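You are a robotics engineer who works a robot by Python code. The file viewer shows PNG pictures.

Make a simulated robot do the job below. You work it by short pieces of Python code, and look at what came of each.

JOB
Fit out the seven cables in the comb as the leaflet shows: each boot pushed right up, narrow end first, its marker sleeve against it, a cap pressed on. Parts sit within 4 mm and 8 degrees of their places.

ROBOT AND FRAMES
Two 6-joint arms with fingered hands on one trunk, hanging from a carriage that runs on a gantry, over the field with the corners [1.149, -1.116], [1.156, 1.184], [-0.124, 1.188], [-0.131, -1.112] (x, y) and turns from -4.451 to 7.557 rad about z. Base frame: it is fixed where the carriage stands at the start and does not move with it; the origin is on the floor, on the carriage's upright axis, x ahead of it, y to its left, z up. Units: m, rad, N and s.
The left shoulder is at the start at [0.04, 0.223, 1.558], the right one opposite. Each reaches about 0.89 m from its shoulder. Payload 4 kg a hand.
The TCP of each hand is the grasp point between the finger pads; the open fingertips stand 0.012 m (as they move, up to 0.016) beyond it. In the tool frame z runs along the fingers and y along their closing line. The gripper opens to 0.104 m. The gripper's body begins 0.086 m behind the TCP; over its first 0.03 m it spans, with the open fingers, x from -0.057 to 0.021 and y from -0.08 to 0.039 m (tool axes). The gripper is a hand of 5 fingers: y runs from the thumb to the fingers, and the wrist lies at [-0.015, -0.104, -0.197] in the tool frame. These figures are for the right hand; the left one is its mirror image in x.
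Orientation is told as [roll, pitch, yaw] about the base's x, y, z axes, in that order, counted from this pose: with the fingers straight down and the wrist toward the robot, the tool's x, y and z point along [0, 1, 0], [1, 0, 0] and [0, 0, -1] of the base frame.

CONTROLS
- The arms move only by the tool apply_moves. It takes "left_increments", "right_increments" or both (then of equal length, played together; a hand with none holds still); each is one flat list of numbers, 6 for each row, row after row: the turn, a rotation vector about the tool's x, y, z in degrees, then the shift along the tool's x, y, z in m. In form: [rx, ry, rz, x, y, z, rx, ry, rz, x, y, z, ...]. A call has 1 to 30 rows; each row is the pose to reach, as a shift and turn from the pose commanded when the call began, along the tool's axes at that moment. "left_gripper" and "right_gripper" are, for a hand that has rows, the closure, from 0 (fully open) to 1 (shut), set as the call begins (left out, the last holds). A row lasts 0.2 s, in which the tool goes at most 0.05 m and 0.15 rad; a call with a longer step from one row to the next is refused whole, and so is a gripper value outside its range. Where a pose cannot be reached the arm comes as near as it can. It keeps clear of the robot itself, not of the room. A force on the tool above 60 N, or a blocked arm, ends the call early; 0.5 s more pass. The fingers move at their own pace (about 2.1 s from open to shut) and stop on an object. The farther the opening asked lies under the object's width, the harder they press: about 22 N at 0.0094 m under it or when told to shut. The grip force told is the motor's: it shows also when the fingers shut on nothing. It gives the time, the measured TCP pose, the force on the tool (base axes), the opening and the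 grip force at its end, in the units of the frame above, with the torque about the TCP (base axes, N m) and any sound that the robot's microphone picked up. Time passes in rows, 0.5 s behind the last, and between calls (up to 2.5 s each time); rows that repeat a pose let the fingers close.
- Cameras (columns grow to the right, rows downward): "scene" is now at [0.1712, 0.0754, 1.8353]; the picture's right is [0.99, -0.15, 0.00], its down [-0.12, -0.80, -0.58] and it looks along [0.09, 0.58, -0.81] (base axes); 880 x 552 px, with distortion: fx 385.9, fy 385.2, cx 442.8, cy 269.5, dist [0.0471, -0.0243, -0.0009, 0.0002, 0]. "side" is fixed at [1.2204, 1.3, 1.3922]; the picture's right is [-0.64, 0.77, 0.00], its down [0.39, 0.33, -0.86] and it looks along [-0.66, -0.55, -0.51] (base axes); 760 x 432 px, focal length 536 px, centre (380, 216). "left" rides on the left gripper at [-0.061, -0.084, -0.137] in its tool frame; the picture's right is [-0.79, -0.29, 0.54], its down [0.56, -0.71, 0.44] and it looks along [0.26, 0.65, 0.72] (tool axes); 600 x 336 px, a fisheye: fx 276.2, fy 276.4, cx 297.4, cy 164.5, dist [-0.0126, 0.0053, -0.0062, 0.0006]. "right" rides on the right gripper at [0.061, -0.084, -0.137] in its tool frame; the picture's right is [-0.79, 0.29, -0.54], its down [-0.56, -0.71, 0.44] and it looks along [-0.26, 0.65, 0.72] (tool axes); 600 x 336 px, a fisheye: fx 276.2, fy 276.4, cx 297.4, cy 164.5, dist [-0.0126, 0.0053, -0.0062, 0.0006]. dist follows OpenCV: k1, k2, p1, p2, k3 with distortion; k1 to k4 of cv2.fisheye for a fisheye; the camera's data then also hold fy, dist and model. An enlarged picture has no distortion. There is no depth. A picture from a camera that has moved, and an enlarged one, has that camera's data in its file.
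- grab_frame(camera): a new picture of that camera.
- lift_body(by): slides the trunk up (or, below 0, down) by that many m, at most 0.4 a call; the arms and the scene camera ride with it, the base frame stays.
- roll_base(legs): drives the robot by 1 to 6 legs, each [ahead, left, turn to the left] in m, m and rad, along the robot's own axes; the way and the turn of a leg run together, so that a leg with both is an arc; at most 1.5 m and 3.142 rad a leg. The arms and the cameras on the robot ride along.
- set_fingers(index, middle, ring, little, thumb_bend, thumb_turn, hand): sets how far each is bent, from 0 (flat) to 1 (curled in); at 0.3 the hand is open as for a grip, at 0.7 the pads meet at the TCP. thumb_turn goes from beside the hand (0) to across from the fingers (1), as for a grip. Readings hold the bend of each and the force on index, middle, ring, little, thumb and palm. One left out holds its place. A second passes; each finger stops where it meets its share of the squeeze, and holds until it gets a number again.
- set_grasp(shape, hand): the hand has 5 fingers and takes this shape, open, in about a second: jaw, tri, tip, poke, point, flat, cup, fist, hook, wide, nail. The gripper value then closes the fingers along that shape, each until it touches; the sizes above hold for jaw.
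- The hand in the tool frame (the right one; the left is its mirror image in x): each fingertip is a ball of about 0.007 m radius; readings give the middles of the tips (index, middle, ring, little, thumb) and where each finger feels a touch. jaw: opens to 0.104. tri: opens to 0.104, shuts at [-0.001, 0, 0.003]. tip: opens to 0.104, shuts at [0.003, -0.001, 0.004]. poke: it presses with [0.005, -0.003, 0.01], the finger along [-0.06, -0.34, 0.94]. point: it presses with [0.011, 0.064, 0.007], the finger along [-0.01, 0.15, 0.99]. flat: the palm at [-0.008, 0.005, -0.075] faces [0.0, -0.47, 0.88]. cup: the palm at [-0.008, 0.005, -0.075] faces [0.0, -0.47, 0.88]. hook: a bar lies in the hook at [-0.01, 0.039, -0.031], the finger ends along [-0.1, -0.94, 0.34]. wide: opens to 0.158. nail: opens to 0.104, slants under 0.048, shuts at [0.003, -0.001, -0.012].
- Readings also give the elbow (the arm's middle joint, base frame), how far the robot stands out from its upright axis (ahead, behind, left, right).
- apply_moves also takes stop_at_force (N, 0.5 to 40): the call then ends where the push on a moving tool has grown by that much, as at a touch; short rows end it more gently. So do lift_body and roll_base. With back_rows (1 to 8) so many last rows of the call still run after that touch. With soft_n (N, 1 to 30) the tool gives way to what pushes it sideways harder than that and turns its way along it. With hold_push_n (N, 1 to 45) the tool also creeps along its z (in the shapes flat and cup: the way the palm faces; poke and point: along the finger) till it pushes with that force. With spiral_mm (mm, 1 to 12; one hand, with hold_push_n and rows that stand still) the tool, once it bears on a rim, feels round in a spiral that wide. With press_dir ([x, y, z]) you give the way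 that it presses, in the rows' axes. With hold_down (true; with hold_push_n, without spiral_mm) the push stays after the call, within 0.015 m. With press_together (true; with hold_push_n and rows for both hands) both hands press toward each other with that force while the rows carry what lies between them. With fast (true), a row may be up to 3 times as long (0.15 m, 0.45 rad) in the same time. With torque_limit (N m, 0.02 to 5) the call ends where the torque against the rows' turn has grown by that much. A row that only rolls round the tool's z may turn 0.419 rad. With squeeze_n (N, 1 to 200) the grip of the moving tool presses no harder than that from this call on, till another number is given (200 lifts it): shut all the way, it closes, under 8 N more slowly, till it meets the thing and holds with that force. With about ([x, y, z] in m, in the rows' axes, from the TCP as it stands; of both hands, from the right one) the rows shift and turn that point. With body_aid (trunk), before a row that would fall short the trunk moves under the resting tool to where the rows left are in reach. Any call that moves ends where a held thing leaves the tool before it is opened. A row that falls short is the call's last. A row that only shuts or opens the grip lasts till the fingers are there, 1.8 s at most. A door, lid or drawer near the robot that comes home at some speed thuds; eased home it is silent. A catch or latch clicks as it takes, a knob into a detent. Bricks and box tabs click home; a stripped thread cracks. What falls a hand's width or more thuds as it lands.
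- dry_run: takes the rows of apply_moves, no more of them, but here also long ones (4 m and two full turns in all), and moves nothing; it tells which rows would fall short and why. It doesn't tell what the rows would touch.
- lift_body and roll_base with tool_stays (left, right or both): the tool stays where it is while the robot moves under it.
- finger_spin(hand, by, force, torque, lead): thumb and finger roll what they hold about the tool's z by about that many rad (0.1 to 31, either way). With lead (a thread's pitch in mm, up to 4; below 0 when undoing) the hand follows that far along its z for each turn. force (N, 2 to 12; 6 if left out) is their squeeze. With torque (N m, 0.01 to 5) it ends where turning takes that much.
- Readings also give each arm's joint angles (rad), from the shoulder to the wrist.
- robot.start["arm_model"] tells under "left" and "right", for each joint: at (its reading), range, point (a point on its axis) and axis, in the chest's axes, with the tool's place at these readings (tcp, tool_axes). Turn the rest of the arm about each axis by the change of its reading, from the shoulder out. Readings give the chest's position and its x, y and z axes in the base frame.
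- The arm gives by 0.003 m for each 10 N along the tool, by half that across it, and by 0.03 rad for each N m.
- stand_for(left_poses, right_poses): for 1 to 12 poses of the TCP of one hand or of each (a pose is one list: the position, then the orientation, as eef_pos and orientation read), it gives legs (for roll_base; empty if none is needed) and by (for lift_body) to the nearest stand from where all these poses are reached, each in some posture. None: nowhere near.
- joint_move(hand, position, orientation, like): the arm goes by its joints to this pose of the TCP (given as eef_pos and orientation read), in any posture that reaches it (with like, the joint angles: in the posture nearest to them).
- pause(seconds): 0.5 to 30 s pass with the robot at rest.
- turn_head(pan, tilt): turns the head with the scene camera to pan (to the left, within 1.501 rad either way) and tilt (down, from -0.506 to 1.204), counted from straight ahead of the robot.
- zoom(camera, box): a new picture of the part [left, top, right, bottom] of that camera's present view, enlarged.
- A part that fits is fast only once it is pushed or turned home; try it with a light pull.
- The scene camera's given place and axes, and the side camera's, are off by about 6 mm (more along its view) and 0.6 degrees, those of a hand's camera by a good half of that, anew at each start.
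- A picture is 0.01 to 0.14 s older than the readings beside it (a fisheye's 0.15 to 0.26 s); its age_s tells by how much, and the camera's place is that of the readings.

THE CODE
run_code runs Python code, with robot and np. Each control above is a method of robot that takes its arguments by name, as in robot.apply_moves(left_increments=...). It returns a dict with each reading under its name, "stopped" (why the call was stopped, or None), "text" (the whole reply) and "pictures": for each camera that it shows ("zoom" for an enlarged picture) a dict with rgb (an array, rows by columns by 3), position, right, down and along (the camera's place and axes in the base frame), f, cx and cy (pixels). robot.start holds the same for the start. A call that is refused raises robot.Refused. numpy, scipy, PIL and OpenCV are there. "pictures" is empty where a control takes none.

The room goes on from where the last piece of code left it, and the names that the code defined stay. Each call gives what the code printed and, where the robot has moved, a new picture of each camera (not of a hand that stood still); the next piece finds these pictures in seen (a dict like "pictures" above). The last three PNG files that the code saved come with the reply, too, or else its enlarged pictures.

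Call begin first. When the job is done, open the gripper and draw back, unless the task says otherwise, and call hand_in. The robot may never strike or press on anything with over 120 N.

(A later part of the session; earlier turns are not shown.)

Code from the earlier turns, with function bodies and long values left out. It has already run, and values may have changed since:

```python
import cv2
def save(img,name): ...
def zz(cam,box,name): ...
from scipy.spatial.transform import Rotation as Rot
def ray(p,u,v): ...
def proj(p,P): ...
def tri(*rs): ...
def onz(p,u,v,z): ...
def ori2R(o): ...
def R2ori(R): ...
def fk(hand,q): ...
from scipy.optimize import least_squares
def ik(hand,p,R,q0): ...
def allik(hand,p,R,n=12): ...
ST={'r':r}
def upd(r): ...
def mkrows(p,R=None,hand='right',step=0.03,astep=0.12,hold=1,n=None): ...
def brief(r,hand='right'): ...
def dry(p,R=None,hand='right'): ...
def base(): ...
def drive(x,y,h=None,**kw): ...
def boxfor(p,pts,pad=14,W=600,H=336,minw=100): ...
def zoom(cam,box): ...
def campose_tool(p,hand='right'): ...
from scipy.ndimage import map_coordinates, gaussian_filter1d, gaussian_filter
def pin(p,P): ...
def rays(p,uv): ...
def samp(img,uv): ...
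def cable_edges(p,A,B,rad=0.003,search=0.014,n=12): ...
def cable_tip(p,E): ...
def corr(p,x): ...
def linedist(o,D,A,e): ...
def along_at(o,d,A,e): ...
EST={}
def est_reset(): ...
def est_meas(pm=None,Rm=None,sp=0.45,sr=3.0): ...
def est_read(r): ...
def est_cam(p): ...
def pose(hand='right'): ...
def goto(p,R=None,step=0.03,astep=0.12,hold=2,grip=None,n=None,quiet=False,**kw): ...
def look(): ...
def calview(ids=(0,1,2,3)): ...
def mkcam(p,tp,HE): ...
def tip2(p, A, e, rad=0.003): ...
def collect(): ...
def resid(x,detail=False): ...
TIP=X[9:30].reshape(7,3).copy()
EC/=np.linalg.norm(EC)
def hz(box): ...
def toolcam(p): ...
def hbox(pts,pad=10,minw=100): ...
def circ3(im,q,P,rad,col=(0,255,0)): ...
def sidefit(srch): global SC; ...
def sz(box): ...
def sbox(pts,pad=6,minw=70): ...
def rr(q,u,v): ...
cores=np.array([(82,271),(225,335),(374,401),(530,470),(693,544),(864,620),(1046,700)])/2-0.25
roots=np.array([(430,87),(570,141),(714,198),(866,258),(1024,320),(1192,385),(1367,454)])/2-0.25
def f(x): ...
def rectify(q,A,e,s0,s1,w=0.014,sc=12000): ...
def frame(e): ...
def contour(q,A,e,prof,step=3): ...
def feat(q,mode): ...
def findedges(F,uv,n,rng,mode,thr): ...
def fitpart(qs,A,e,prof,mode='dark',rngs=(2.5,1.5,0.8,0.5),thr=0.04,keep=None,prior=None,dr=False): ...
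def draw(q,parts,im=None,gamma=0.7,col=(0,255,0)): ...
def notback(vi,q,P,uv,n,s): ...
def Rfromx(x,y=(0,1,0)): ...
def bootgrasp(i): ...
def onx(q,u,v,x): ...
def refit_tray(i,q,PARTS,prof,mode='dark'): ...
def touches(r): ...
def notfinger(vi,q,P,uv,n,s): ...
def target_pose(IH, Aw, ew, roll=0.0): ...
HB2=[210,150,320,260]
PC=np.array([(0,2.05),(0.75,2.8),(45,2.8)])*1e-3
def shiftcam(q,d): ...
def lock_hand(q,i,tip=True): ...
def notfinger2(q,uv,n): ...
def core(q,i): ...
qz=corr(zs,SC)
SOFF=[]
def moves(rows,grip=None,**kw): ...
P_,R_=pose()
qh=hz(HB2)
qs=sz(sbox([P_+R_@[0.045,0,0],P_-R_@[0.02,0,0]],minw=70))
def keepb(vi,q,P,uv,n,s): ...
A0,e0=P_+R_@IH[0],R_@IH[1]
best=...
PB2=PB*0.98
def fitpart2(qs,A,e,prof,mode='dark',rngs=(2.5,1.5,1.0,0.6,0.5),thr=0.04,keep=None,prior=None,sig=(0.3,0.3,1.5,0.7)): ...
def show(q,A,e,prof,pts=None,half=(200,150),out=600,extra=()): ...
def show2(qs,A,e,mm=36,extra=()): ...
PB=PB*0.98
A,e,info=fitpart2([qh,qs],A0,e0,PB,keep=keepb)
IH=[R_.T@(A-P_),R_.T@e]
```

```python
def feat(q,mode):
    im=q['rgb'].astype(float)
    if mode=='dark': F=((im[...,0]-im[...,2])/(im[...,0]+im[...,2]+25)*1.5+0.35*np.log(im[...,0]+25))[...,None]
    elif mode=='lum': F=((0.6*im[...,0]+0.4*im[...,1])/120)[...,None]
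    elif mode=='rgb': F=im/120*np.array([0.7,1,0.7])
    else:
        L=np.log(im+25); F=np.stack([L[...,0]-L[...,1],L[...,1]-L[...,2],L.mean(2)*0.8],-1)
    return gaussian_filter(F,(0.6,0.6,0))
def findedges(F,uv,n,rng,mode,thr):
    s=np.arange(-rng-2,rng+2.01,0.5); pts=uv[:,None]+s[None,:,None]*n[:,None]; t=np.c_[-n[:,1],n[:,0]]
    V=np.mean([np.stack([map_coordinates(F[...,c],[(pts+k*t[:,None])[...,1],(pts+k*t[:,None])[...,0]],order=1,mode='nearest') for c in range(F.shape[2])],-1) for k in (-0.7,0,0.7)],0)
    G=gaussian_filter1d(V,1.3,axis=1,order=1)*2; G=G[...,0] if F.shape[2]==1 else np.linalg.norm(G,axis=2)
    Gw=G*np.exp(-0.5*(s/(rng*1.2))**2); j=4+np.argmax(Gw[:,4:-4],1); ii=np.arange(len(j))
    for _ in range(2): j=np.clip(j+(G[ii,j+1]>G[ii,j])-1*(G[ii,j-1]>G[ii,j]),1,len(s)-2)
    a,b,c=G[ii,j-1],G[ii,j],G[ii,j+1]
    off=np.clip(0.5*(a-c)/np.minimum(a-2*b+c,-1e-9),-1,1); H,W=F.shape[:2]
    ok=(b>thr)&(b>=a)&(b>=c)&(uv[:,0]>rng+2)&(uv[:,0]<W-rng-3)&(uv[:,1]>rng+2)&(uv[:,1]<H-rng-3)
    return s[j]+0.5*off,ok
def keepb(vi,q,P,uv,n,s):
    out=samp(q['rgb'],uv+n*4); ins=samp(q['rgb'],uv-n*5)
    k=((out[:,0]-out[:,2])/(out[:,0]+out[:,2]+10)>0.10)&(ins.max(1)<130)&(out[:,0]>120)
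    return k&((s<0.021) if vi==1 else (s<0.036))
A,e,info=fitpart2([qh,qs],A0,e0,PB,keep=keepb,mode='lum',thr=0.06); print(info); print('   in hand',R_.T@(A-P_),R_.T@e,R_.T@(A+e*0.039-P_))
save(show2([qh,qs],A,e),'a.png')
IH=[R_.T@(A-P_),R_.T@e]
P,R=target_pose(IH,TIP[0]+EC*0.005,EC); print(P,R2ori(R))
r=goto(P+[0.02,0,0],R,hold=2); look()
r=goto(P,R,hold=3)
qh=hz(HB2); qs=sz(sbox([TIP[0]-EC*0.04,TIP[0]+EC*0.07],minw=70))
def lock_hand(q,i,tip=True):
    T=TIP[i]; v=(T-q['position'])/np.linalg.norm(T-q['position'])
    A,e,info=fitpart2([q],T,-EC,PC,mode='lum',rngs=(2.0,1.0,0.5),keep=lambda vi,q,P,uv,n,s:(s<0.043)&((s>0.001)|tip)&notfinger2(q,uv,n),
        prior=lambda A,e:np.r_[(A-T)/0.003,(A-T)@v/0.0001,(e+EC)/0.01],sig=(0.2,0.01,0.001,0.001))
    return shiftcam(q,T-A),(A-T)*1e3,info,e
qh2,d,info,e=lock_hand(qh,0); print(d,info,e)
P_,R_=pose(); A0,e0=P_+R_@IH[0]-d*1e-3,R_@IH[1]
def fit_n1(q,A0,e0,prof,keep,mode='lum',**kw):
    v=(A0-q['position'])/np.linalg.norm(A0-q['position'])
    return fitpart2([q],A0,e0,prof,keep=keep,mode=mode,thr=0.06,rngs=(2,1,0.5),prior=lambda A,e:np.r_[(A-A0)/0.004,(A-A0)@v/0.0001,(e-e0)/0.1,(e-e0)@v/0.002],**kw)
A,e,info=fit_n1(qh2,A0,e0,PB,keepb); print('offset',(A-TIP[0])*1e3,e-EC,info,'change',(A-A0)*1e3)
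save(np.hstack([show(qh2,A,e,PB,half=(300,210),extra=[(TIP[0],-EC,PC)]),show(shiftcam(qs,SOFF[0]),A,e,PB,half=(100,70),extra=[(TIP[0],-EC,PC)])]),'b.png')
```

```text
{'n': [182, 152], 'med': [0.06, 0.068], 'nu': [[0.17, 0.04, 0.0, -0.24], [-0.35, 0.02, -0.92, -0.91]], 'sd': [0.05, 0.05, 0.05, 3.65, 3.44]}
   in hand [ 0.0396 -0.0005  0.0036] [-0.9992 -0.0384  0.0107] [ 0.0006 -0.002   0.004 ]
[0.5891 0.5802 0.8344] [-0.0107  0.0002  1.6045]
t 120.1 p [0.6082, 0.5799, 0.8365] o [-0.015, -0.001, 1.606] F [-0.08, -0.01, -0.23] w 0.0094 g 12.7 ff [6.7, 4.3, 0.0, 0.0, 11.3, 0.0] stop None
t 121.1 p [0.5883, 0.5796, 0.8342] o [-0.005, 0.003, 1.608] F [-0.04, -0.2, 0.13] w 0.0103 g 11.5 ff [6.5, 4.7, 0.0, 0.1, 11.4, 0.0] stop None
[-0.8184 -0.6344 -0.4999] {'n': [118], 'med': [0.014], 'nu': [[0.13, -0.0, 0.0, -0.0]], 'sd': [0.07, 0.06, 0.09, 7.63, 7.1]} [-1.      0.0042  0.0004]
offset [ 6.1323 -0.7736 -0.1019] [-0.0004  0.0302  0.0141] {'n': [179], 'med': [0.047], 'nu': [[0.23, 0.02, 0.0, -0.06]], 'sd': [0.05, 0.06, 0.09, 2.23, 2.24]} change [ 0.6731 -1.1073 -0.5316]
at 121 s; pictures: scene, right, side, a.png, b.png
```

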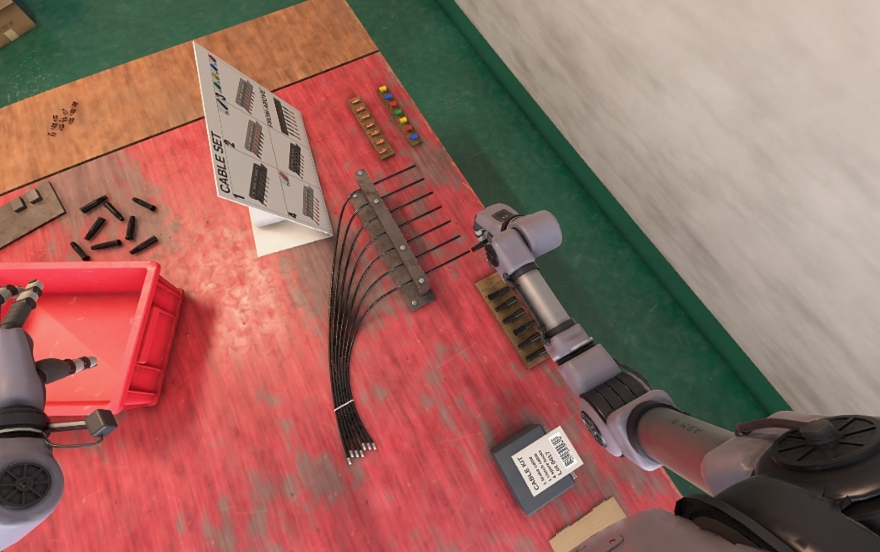

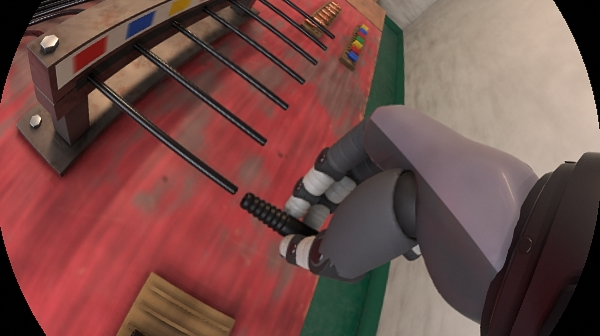

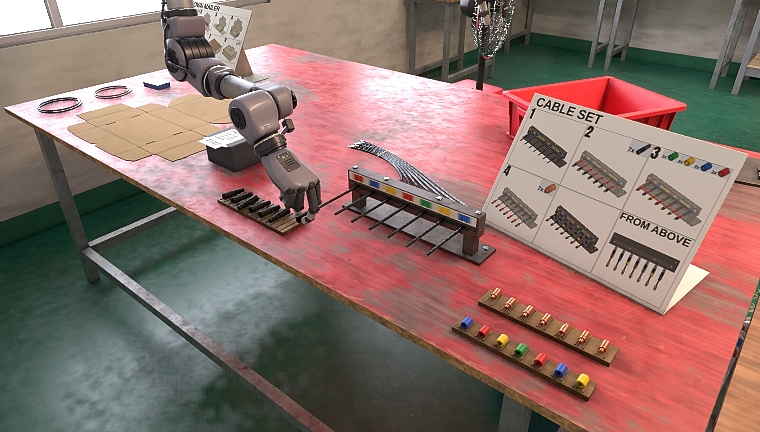

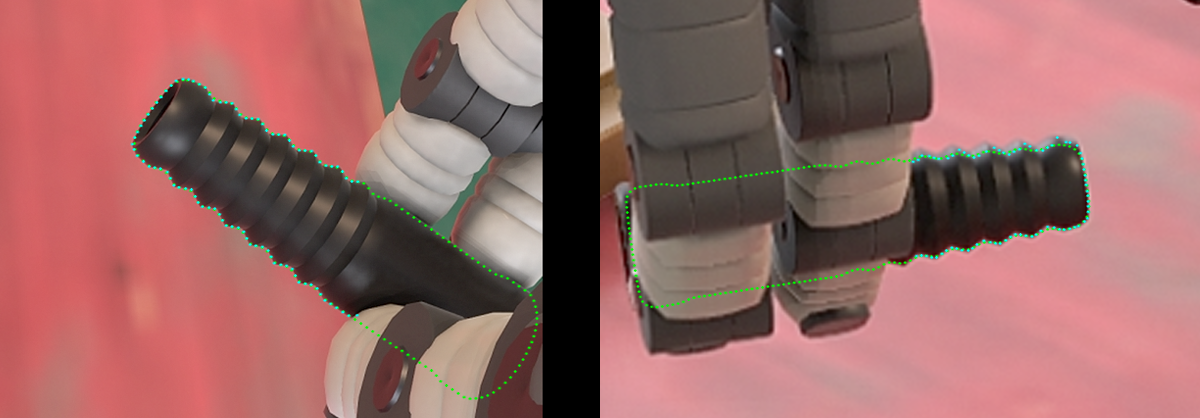

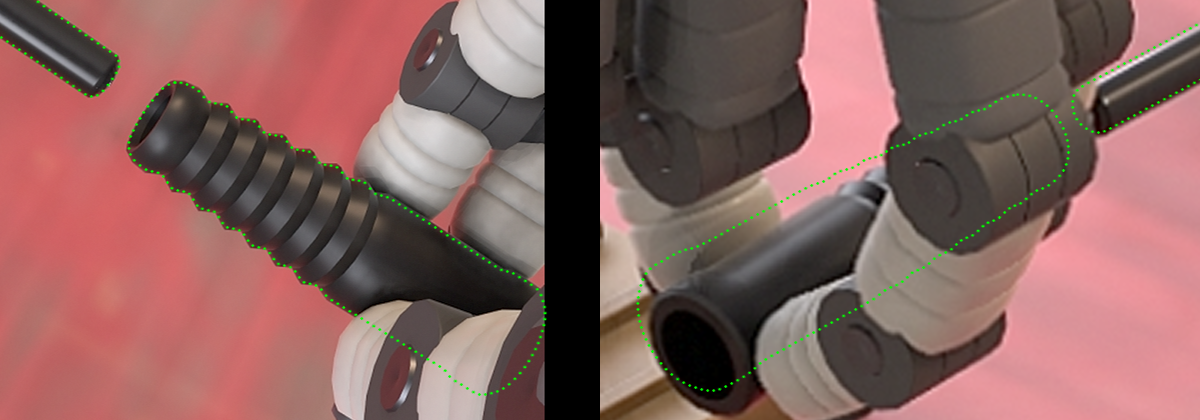

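```python
def inhand_n1():
    q=toolcam(hz(HB2)); A,e,info=fit_n1(q,IH[0],IH[1],PB,keepb); return q,A,e
ims=[]
for k in range(5):
    if k in (1,2): r=upd(robot.pause(seconds=2))
    if k==3: r=moves([[0,0,0,-0.01,0,0]]*4)
    if k==4: r=moves([[0,0,0,0.01,0,0]]*4)
    q,A,e=inhand_n1(); r=ST['r']
    print(k,A*1e3,e,r['right_eef_pos'],r['right_orientation'],[r['right_fingertips'][j] for j in (0,1,4)],r['right_finger forces'],r['right_bend'])
    ims.append(q['rgb'])
qs=sz(sbox([TIP[0]-EC*0.04,TIP[0]+EC*0.07],minw=70))
P_,R_=pose(); print(P_,R2ori(R_))
save(np.hstack([ims[0],ims[4]]),'a.png')
save(show(shiftcam(qs,SOFF[0]),P_+R_@A,R_@e,PB,half=(130,90),out=1000,extra=[(TIP[0],-EC,PC)]),'b.png')
```

```text
0 [38.9207 -1.6484  4.0991] [-0.9999 -0.009  -0.0067] [0.5883, 0.5796, 0.8342] [-0.005, 0.003, 1.608] [[0.0059, 0.0105, 0.004], [-0.0097, 0.0107, 0.0038], [0.0004, -0.0139, 0.0028]] [6.5, 4.7, 0.0, 0.1, 11.4, 0.0] [0.67, 0.67, 1.0, 1.0, 0.65, 1.0]
1 [39.5533 -0.9184  3.7952] [-0.9995 -0.0323  0.0068] [0.5886, 0.5797, 0.8342] [-0.005, 0.003, 1.608] [[0.0059, 0.0105, 0.004], [-0.0097, 0.0107, 0.0038], [0.0004, -0.0139, 0.0028]] [6.3, 4.0, 0.0, 0.0, 10.7, 0.1] [0.67, 0.67, 1.0, 1.0, 0.65, 1.0]
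2 [39.5578 -0.9184  3.7962] [-0.9994 -0.0327  0.007 ] [0.5886, 0.5797, 0.8342] [-0.005, 0.003, 1.608] [[0.0059, 0.0105, 0.004], [-0.0097, 0.0107, 0.0038], [0.0004, -0.0139, 0.0028]] [6.2, 4.1, 0.0, 0.0, 10.6, 0.0] [0.67, 0.67, 1.0, 1.0, 0.65, 1.0]
3 [39.5614 -0.9155  3.7952] [-0.9994 -0.0327  0.007 ] [0.5988, 0.5799, 0.8347] [-0.005, 0.003, 1.606] [[0.0059, 0.0105, 0.004], [-0.0097, 0.0107, 0.0038], [0.0004, -0.0139, 0.0028]] [6.2, 4.0, 0.0, 0.0, 10.7, 0.0] [0.67, 0.67, 1.0, 1.0, 0.65, 1.0]
4 [39.5625 -0.905   3.7893] [-0.9994 -0.0333  0.0073] [0.5897, 0.5802, 0.8348] [-0.005, 0.003, 1.608] [[0.0059, 0.0105, 0.004], [-0.0097, 0.0107, 0.0038], [0.0004, -0.0139, 0.0028]] [6.3, 4.0, 0.0, 0.1, 10.7, 0.1] [0.67, 0.67, 1.0, 1.0, 0.65, 1.0]
[0.589  0.5799 0.8342] [-0.0054  0.0018  1.6056]
at 127 s; pictures: scene, side, a.png, b.png
```

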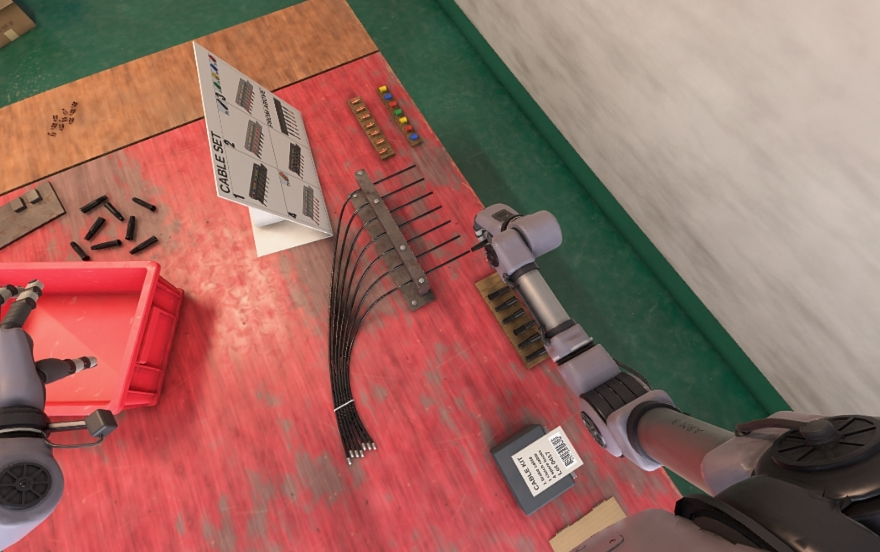

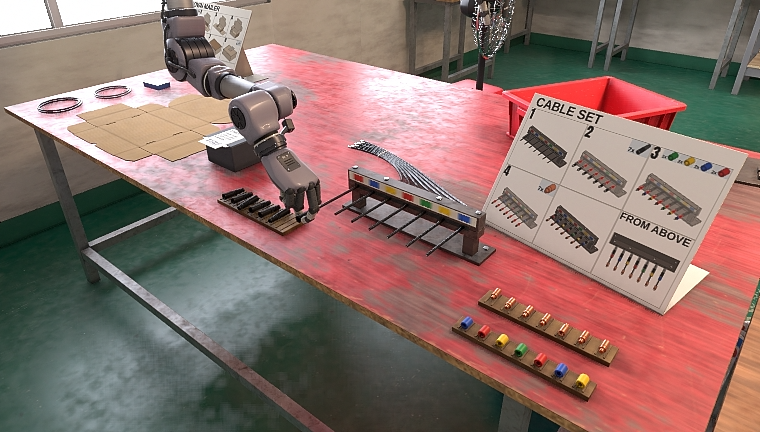

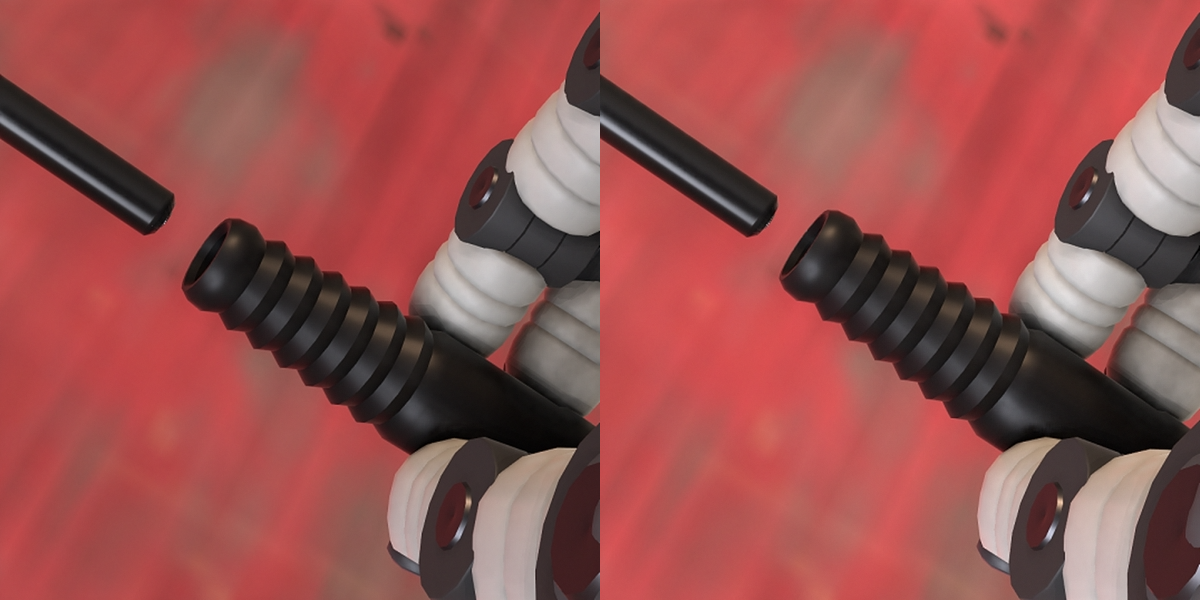

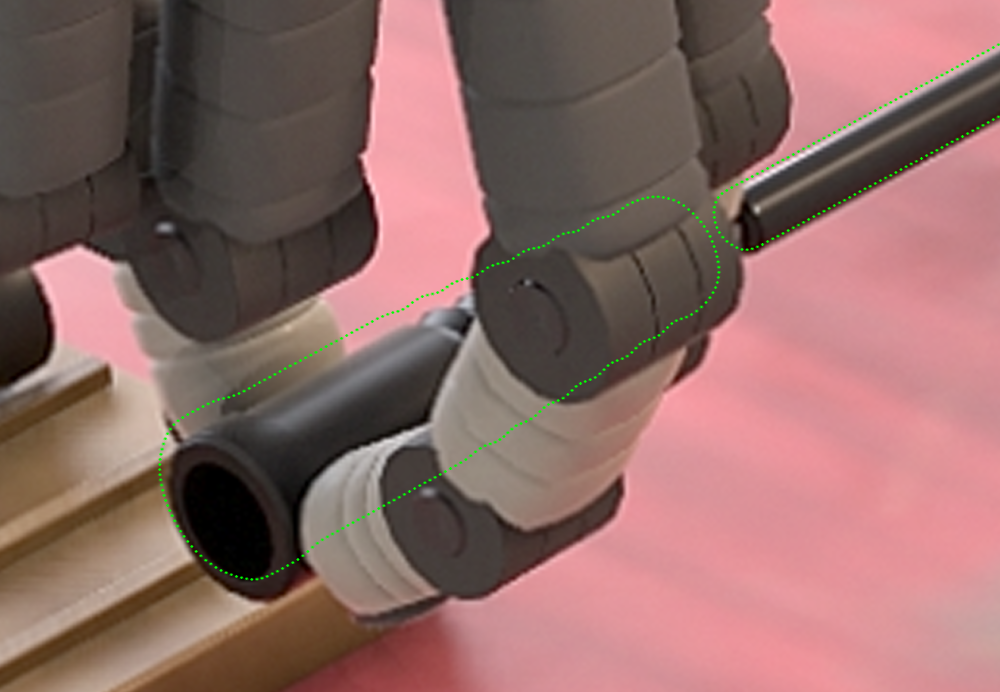

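```python
LB=0.0548
def bore(q,C,search=3.0):
    u,v=pin(q,C)[0][0]; sc=q['f']/pin(q,C)[1][0]*1e-3; g=gaussian_filter(q['rgb'].astype(float).mean(2),0.7)
    b=gaussian_filter(g,1.3*sc); k=int(search*sc); u0,v0=int(round(u)),int(round(v)); w=b[v0-k:v0+k+1,u0-k:u0+k+1]; j=np.unravel_index(np.argmin(w),w.shape); c=np.array([u0-k+j[1],v0-k+j[0]],float)
    for it in range(2):
        lo=map_coordinates(b,[[c[1]],[c[0]]],order=1)[0]; th=np.linspace(0,2*np.pi,48,endpoint=False); s=np.arange(0,7.5*sc,0.25); pts=[]
        for a in th:
            d=np.array([np.cos(a),np.sin(a)]); pr=map_coordinates(g,[c[1]+s*d[1],c[0]+s*d[0]],order=1); i=np.argmax(pr>lo+11)
            if i>0: pts.append(c+d*s[i])
        el=cv2.fitEllipse(np.float32(pts)); c=np.array(el[0])
    return c,np.array(el[1])/sc,np.array(pts)
def measure_boot(i,save_as='a.png'):
    qh=hz(HB2); qs=shiftcam(sz(sbox([TIP[i]-EC*0.04,TIP[i]+EC*0.07],minw=70)),SOFF[i])
    qh2,d,info,ec=lock_hand(qh,i); P_,R_=pose(); A0,e0=P_+R_@IH[0]-d*1e-3,R_@IH[1]
    A,e,inf2=fit_n1(qh2,A0,e0,PB,keepb)
    c,ax,pts=bore(qs,A+e*LB); ds=rays(qs,c)[0]; n2=np.cross(e,ds); n2/=np.linalg.norm(n2); W=A+e*LB
    v=(A-qh2['position']); v-=e*(v@e); v/=np.linalg.norm(v); t=-((W-qs['position'])@n2)/(v@n2)
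    k=1+t/np.linalg.norm(np.cross(A-qh2['position'],e)); A=qh2['position']+(A-qh2['position'])*k
    print('cable',d,info['n'],'| boot n',inf2['n'],inf2['nu'],'bore',ax,'depth corr %.2f'%(t*1e3),'axial',round(along_at(qs['position'],ds,A,e)*1e3,1),'\n  offset',(A-TIP[i])*1e3,'dir',e-EC)
    if save_as: save(np.hstack([show(qh2,A,e,PB,half=(300,210),extra=[(TIP[i],-EC,PC)]),show(qs,A,e,PB,pts=pts,half=(100,70),extra=[(TIP[i],-EC,PC)])]),save_as)
    return A,e
def correct(A,e,At,et,hold=3,**kw):
    P_,R_=pose(); w=np.cross(e,et); dR=Rot.from_rotvec(w).as_matrix(); Pn=At+dR@(P_-A)
    return goto(Pn,dR@R_,hold=hold,**kw)
A,e=measure_boot(0,None)
r=correct(A,e,TIP[0]+EC*0.004,EC)
A,e=measure_boot(0)
```

```text
cable [-0.1821 -0.6508 -0.4125] [122] | boot n [180] [[0.17, 0.03, -0.0, -0.21]] bore [ 6.3727 11.0237] depth corr 1.82 axial 54.6 
  offset [ 5.3344  0.8299 -1.3657] dir [ 0.      0.0066 -0.0016]
t 127.7 p [0.5877, 0.5801, 0.834] o [-0.003, 0.001, 1.598] F [-0.36, -0.11, 0.35] w 0.0103 g 12.5 ff [6.1, 4.2, 0.0, 0.0, 10.5, 0.1] stop None
cable [ 0.2487 -0.4208 -0.2086] [129] | boot n [179] [[0.17, 0.03, -0.0, -0.22]] bore [ 6.3177 10.9767] depth corr 1.55 axial 54.7 
  offset [ 3.544   0.0263 -0.3786] dir [-0.     -0.0004 -0.0006]
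at 128 s; pictures: scene, side, a.png
```

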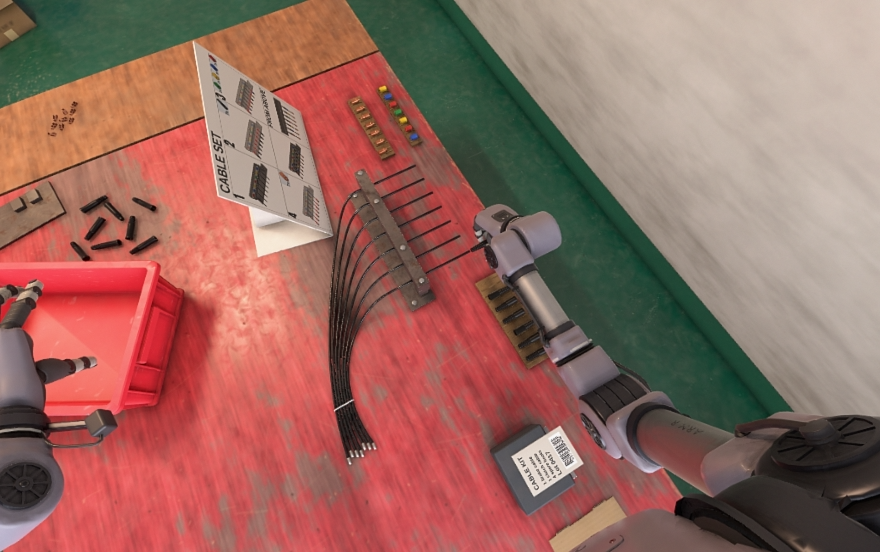

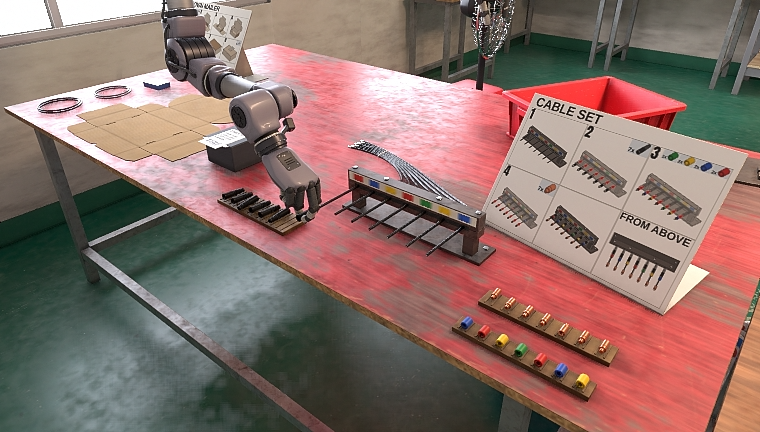

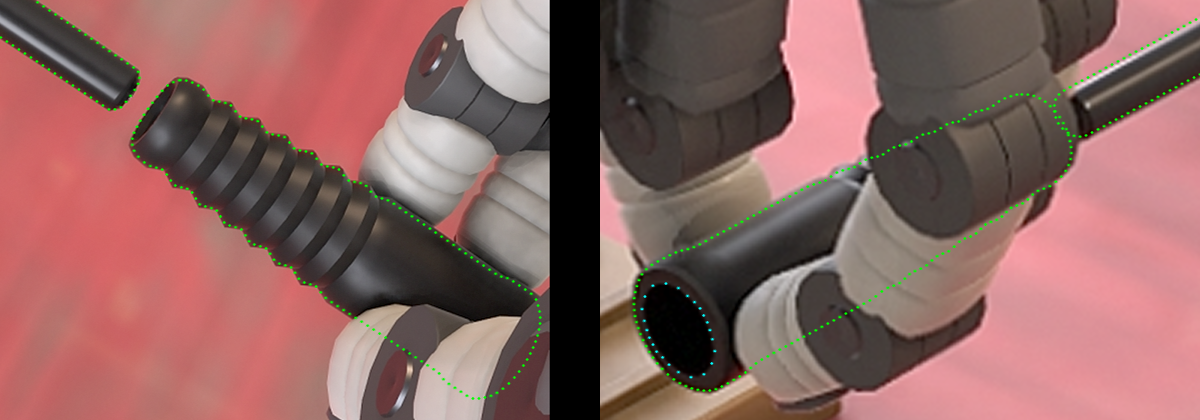

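```python
def slide(d,lat=(0,0,0),step=0.002,hold=2,**kw):
    return goto(pose()[0]-EC*d+np.array(lat),step=step,hold=hold,**kw)
r=slide(0.012,lat=(0,0,0.0003),stop_at_force=3)
qh=hz(HB2); qs=shiftcam(sz(sbox([TIP[0]-EC*0.06,TIP[0]+EC*0.05],minw=70)),SOFF[0])
save(np.hstack([draw(qh,[(TIP[0],-EC,PC)])[:432],draw(qs,[(TIP[0],-EC,PC)])]),'a.png')
```

```text
t 129.4 p [0.5815, 0.5789, 0.8375] o [-0.003, 0.001, 1.598] F [-1.1, 0.1, -0.4] w 0.0102 g 11.6 ff [6.4, 3.9, 0.0, 0.1, 10.5, 0.0] stop stopped in row 6 (right hand): the force on the tool changed by as much as was asked; the commanded pose now lies on the row's line, as far along as the tool got
at 129 s; pictures: scene, right, side, a.png
```

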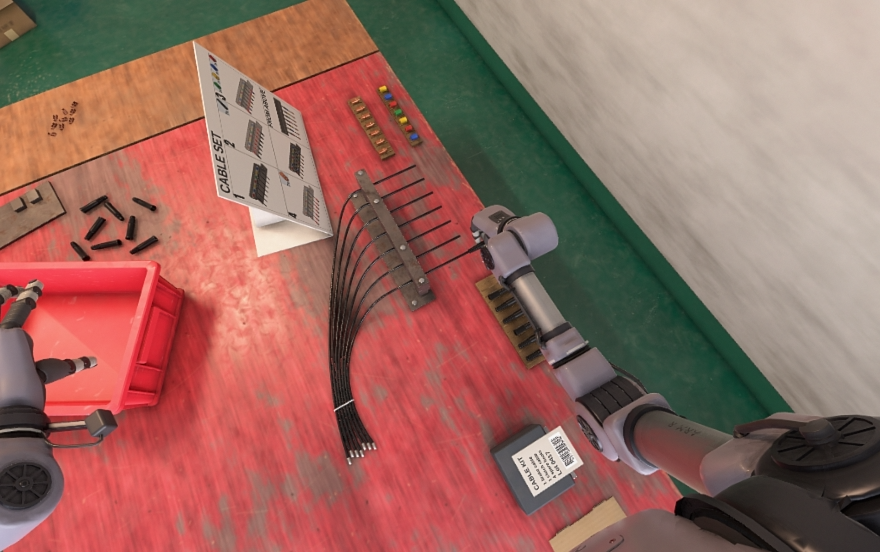

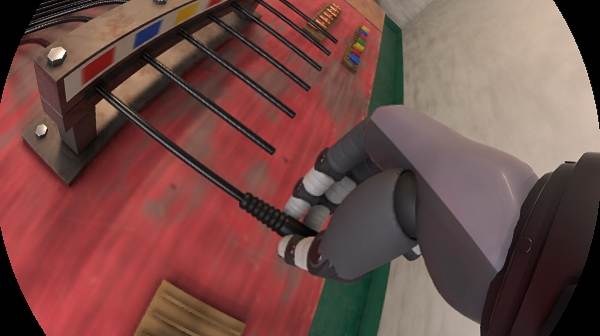

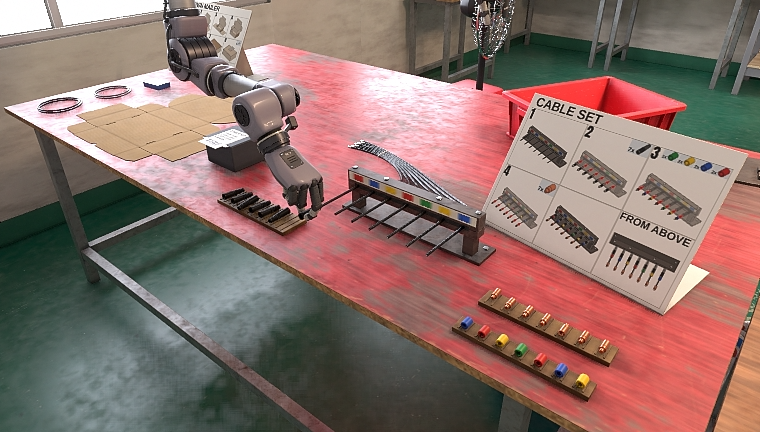

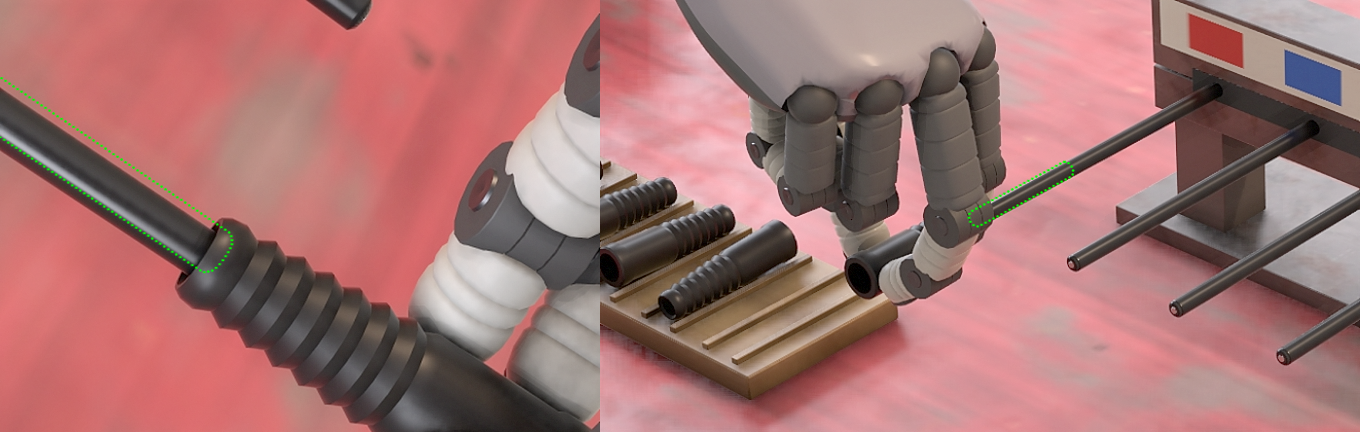

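```python
def lock_hand(q,i,tip=True,smin=0.001):
    T=TIP[i]; v=(T-q['position'])/np.linalg.norm(T-q['position'])
    A,e,info=fitpart2([q],T,-EC,PC,mode='lum',rngs=(2.0,1.0,0.5),keep=lambda vi,q,P,uv,n,s:(s<0.043)&((s>smin)|tip)&notfinger2(q,uv,n),
        prior=lambda A,e:np.r_[(A-T)/0.003,(A-T)@v/0.0001,(e+EC)/0.01],sig=(0.2,0.01,0.001,0.001))
    return shiftcam(q,T-A),(A-T)*1e3,info,e
def measure_boot(i,save_as='a.png',**kw):
    qh=hz(HB2); qs=shiftcam(sz(sbox([TIP[i]-EC*0.04,TIP[i]+EC*0.07],minw=70)),SOFF[i])
    qh2,d,info,ec=lock_hand(qh,i,**kw); P_,R_=pose(); A0,e0=P_+R_@IH[0]-d*1e-3,R_@IH[1]
    A,e,inf2=fit_n1(qh2,A0,e0,PB,keepb)
    c,ax,pts=bore(qs,A+e*LB); ds=rays(qs,c)[0]; n2=np.cross(e,ds); n2/=np.linalg.norm(n2); W=A+e*LB
    v=(A-qh2['position']); v-=e*(v@e); v/=np.linalg.norm(v); t=-((W-qs['position'])@n2)/(v@n2)
    k=1+t/np.linalg.norm(np.cross(A-qh2['position'],e)); A=qh2['position']+(A-qh2['position'])*k
    print('cable',d,info['n'],'| boot n',inf2['n'],'bore',ax,'depth corr %.2f'%(t*1e3),'axial',round(along_at(qs['position'],ds,A,e)*1e3,1),'\n  offset',(A-TIP[i])*1e3,'dir',e-EC)
    if save_as: save(np.hstack([show(qh2,A,e,PB,half=(300,210),extra=[(TIP[i],-EC,PC)]),show(qs,A,e,PB,pts=pts,half=(100,70),extra=[(TIP[i],-EC,PC)])]),save_as)
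    return A,e
A,e=measure_boot(0,tip=False,smin=0.008)
r=slide(0.010,stop_at_force=6,hold=4); print(r['text'][-900:])
A,e=measure_boot(0,'b.png',tip=False,smin=0.018)
```

```text
cable [ 0.2032 -0.9294 -0.5034] [103] | boot n [168] bore [ 6.4478 10.9552] depth corr 2.26 axial 54.5 
  offset [-3.0911 -0.6031  0.7792] dir [-0.0001  0.0184  0.0098]
t 131.7 p [0.5702, 0.5799, 0.836] o [-0.003, 0.001, 1.598] F [0.14, 0.0, -0.07] w 0.0102 g 12.2 ff [6.2, 4.1, 0.0, 0.1, 10.4, 0.0] stop None
ght_moment: [-0.02, 0.01, 0.01]
right_gripper_width: 0.0102
right_grip_force: 12.2
right_shape: tri
right_bend: [0.67, 0.67, 1.0, 1.0, 0.65, 1.0]
right_finger forces: [6.2, 4.1, 0.0, 0.1, 10.4, 0.0]
right_fingertips: [[0.0059, 0.0105, 0.004], [-0.0097, 0.0107, 0.0038], [-0.0268, -0.0042, -0.0656], [-0.0427, -0.008, -0.0702], [-0.0004, -0.0154, 0.003]]
right_touch: [[0.0056, 0.0056, 0.005], [-0.0096, 0.0062, 0.0047], -, -, [0.0, -0.0089, 0.0038]]
right_joint angles: [0.072, 0.063, 0.0, 1.491, 0.096, -0.92, -0.061]
right_elbow: [0.5168, 0.1693, 1.0686]
right joints allow a turn about the tool's z of: [2.443, -1.92]
trunk travel left (down, up): [-0.582, 0.218]
robot x, y, heading: [0.2736, 0.0784, 1.555]
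stands out: [0.607, 0.094, 0.585, 0.352]
chest position: [0.2707, 0.0782, 1.4088]
chest axes: [[0.017, 0.9999, 0.0], [-0.9999, 0.017, 0.0], [0.0, 0.0, 1.0]]
head pan, tilt: [-0.499, 1.201]
cable [ 0.2454 -0.407  -0.1698] [110] | boot n [166] bore [ 6.4854 11.0132] depth corr 1.78 axial 55.3 
  offset [-13.5431  -0.2617   0.3231] dir [-0.      0.01    0.0048]
at 132 s; pictures: scene, right, side, a.png, b.png
```

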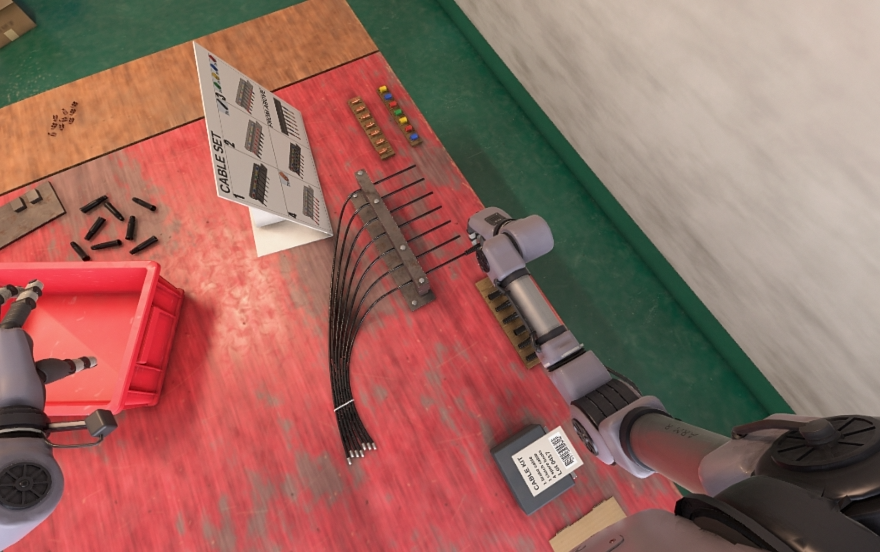

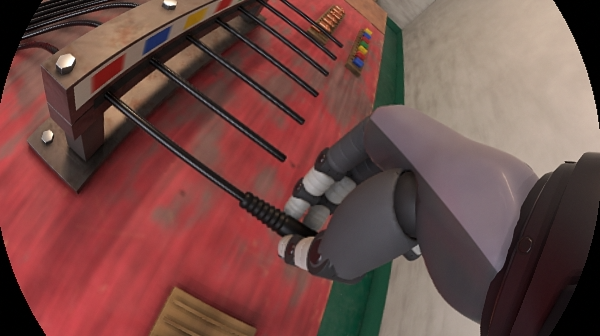

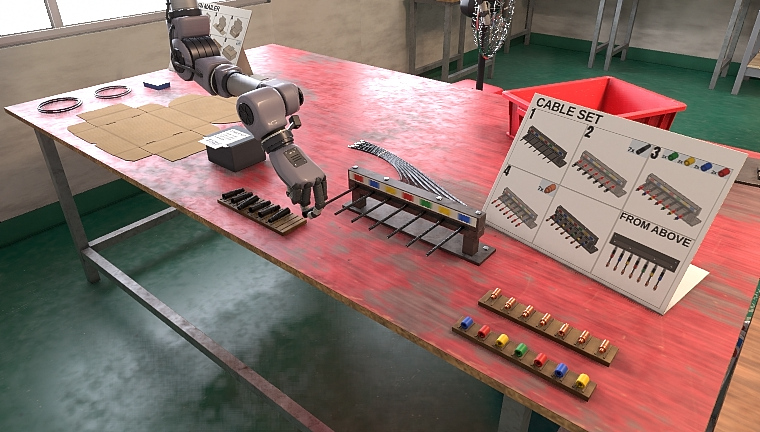

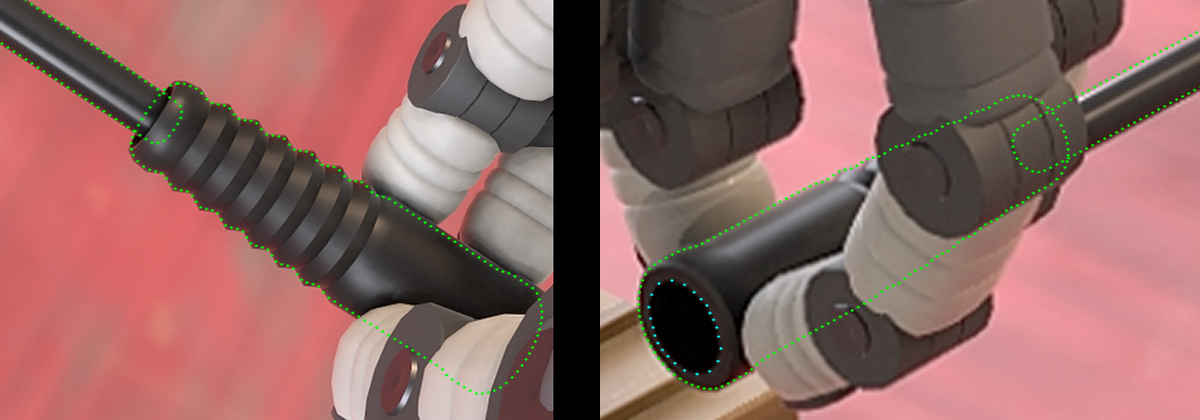

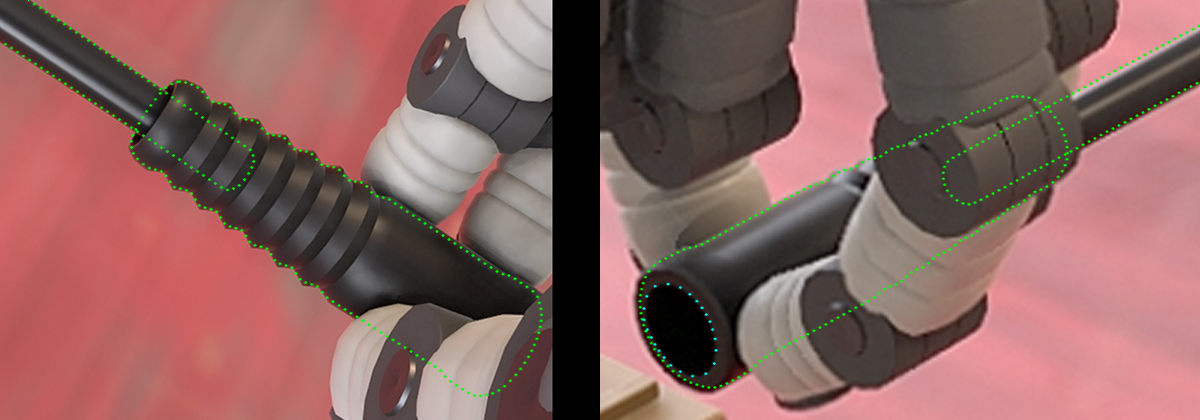

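```python
print([along_at(qz['position'],rays(qz,roots[i])[0],TIP[i],EC) for i in range(7)])
for k in range(3):
    r=slide(0.031,step=0.004,stop_at_force=6,hold=4)
    if r['stopped']: break
qh=hz([190,130,320,260]); qs=shiftcam(sz(sbox([TIP[0]-EC*0.13,TIP[0]+EC*0.01],minw=70)),SOFF[0])
save(qh['rgb'],'a.png'); save(qs['rgb'],'b.png')
```

```text
[np.float64(-0.11941012815444864), np.float64(-0.1194802141780209), np.float64(-0.1189139952900612), np.float64(-0.11857932994964335), np.float64(-0.11818306098211702), np.float64(-0.11844523008377503), np.float64(-0.11832360726844969)]
t 134.2 p [0.5403, 0.579, 0.8371] o [-0.003, 0.001, 1.598] F [-0.32, 0.07, -0.1] w 0.0102 g 12.3 ff [6.3, 4.0, 0.0, 0.1, 10.5, 0.0] stop None
t 136.8 p [0.5096, 0.5792, 0.8356] o [-0.003, 0.001, 1.6] F [-0.19, 0.07, -0.15] w 0.0102 g 11.9 ff [6.3, 4.0, 0.1, 0.0, 10.5, 0.0] stop None
t 139.4 p [0.4788, 0.5808, 0.8358] o [-0.003, 0.001, 1.6] F [-0.03, 0.03, 0.04] w 0.0102 g 12.1 ff [6.3, 4.0, 0.0, 0.0, 10.6, 0.1] stop None
at 139 s; pictures: scene, right, side, a.png, b.png
```

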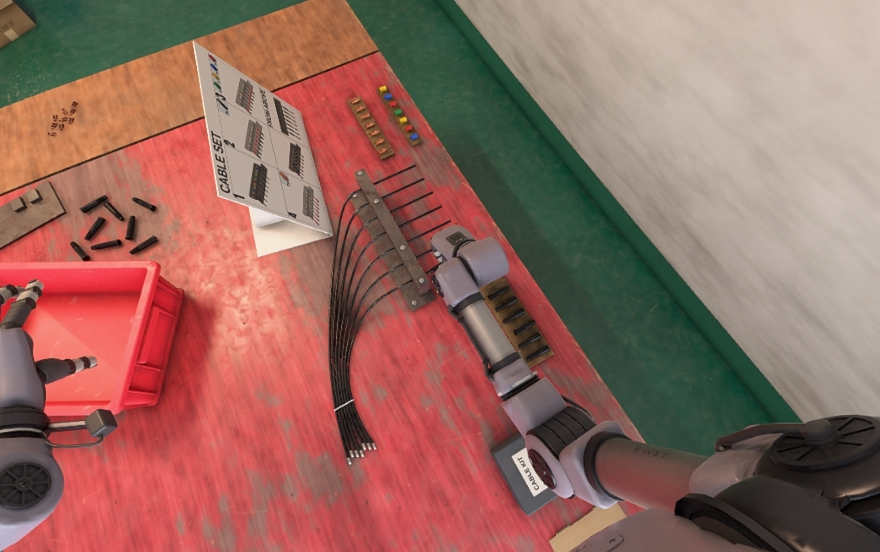

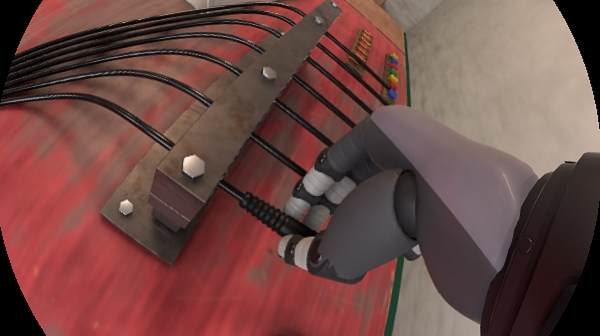

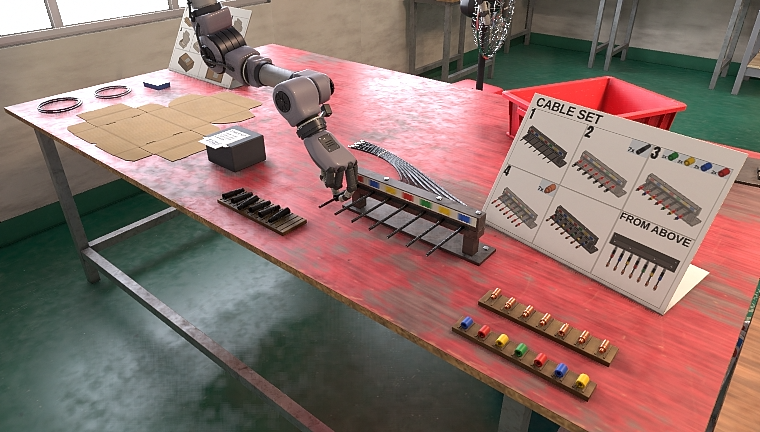

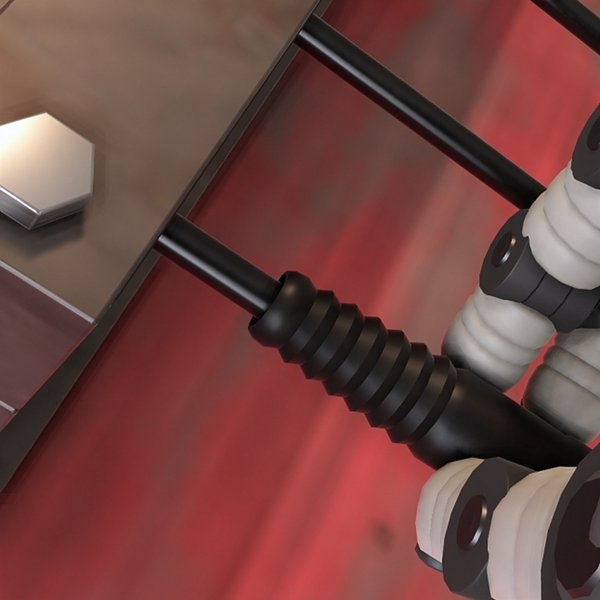

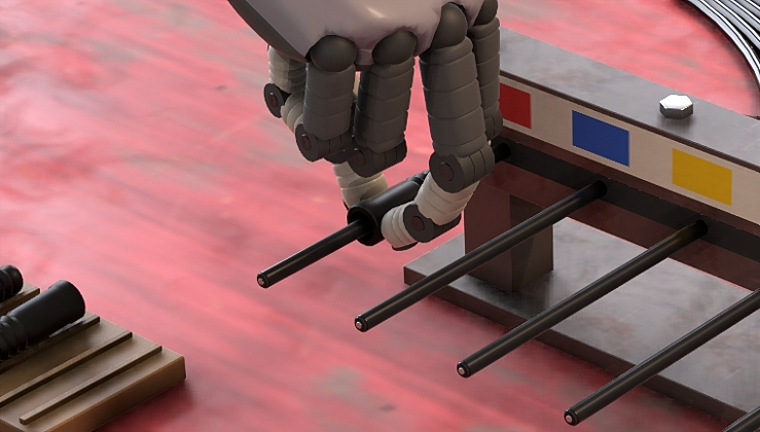

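```python
print(pose()[0])
r=slide(0.016,step=0.0015,stop_at_force=5,hold=4); print(touches(r))
qh=hz([190,130,320,260]); qs=shiftcam(sz(sbox([TIP[0]-EC*0.13,TIP[0]+EC*0.01],minw=70)),SOFF[0])
save(qh['rgb'],'a.png'); save(qs['rgb'],'b.png')
```

```text
[0.4779 0.58   0.8362]
t 141.9 p [0.4658, 0.5813, 0.8362] o [-0.003, 0.001, 1.598] F [0.6, -0.5, -0.2] w 0.0101 g 12.3 ff [6.1, 4.2, 0.1, 0.0, 10.7, 0.1] stop None
[[0.006, 0.0056, 0.0051], [-0.0098, 0.0054, 0.005], None, None, [-0.0007, -0.0092, 0.0032]]
at 142 s; pictures: scene, right, side, a.png, b.png
```

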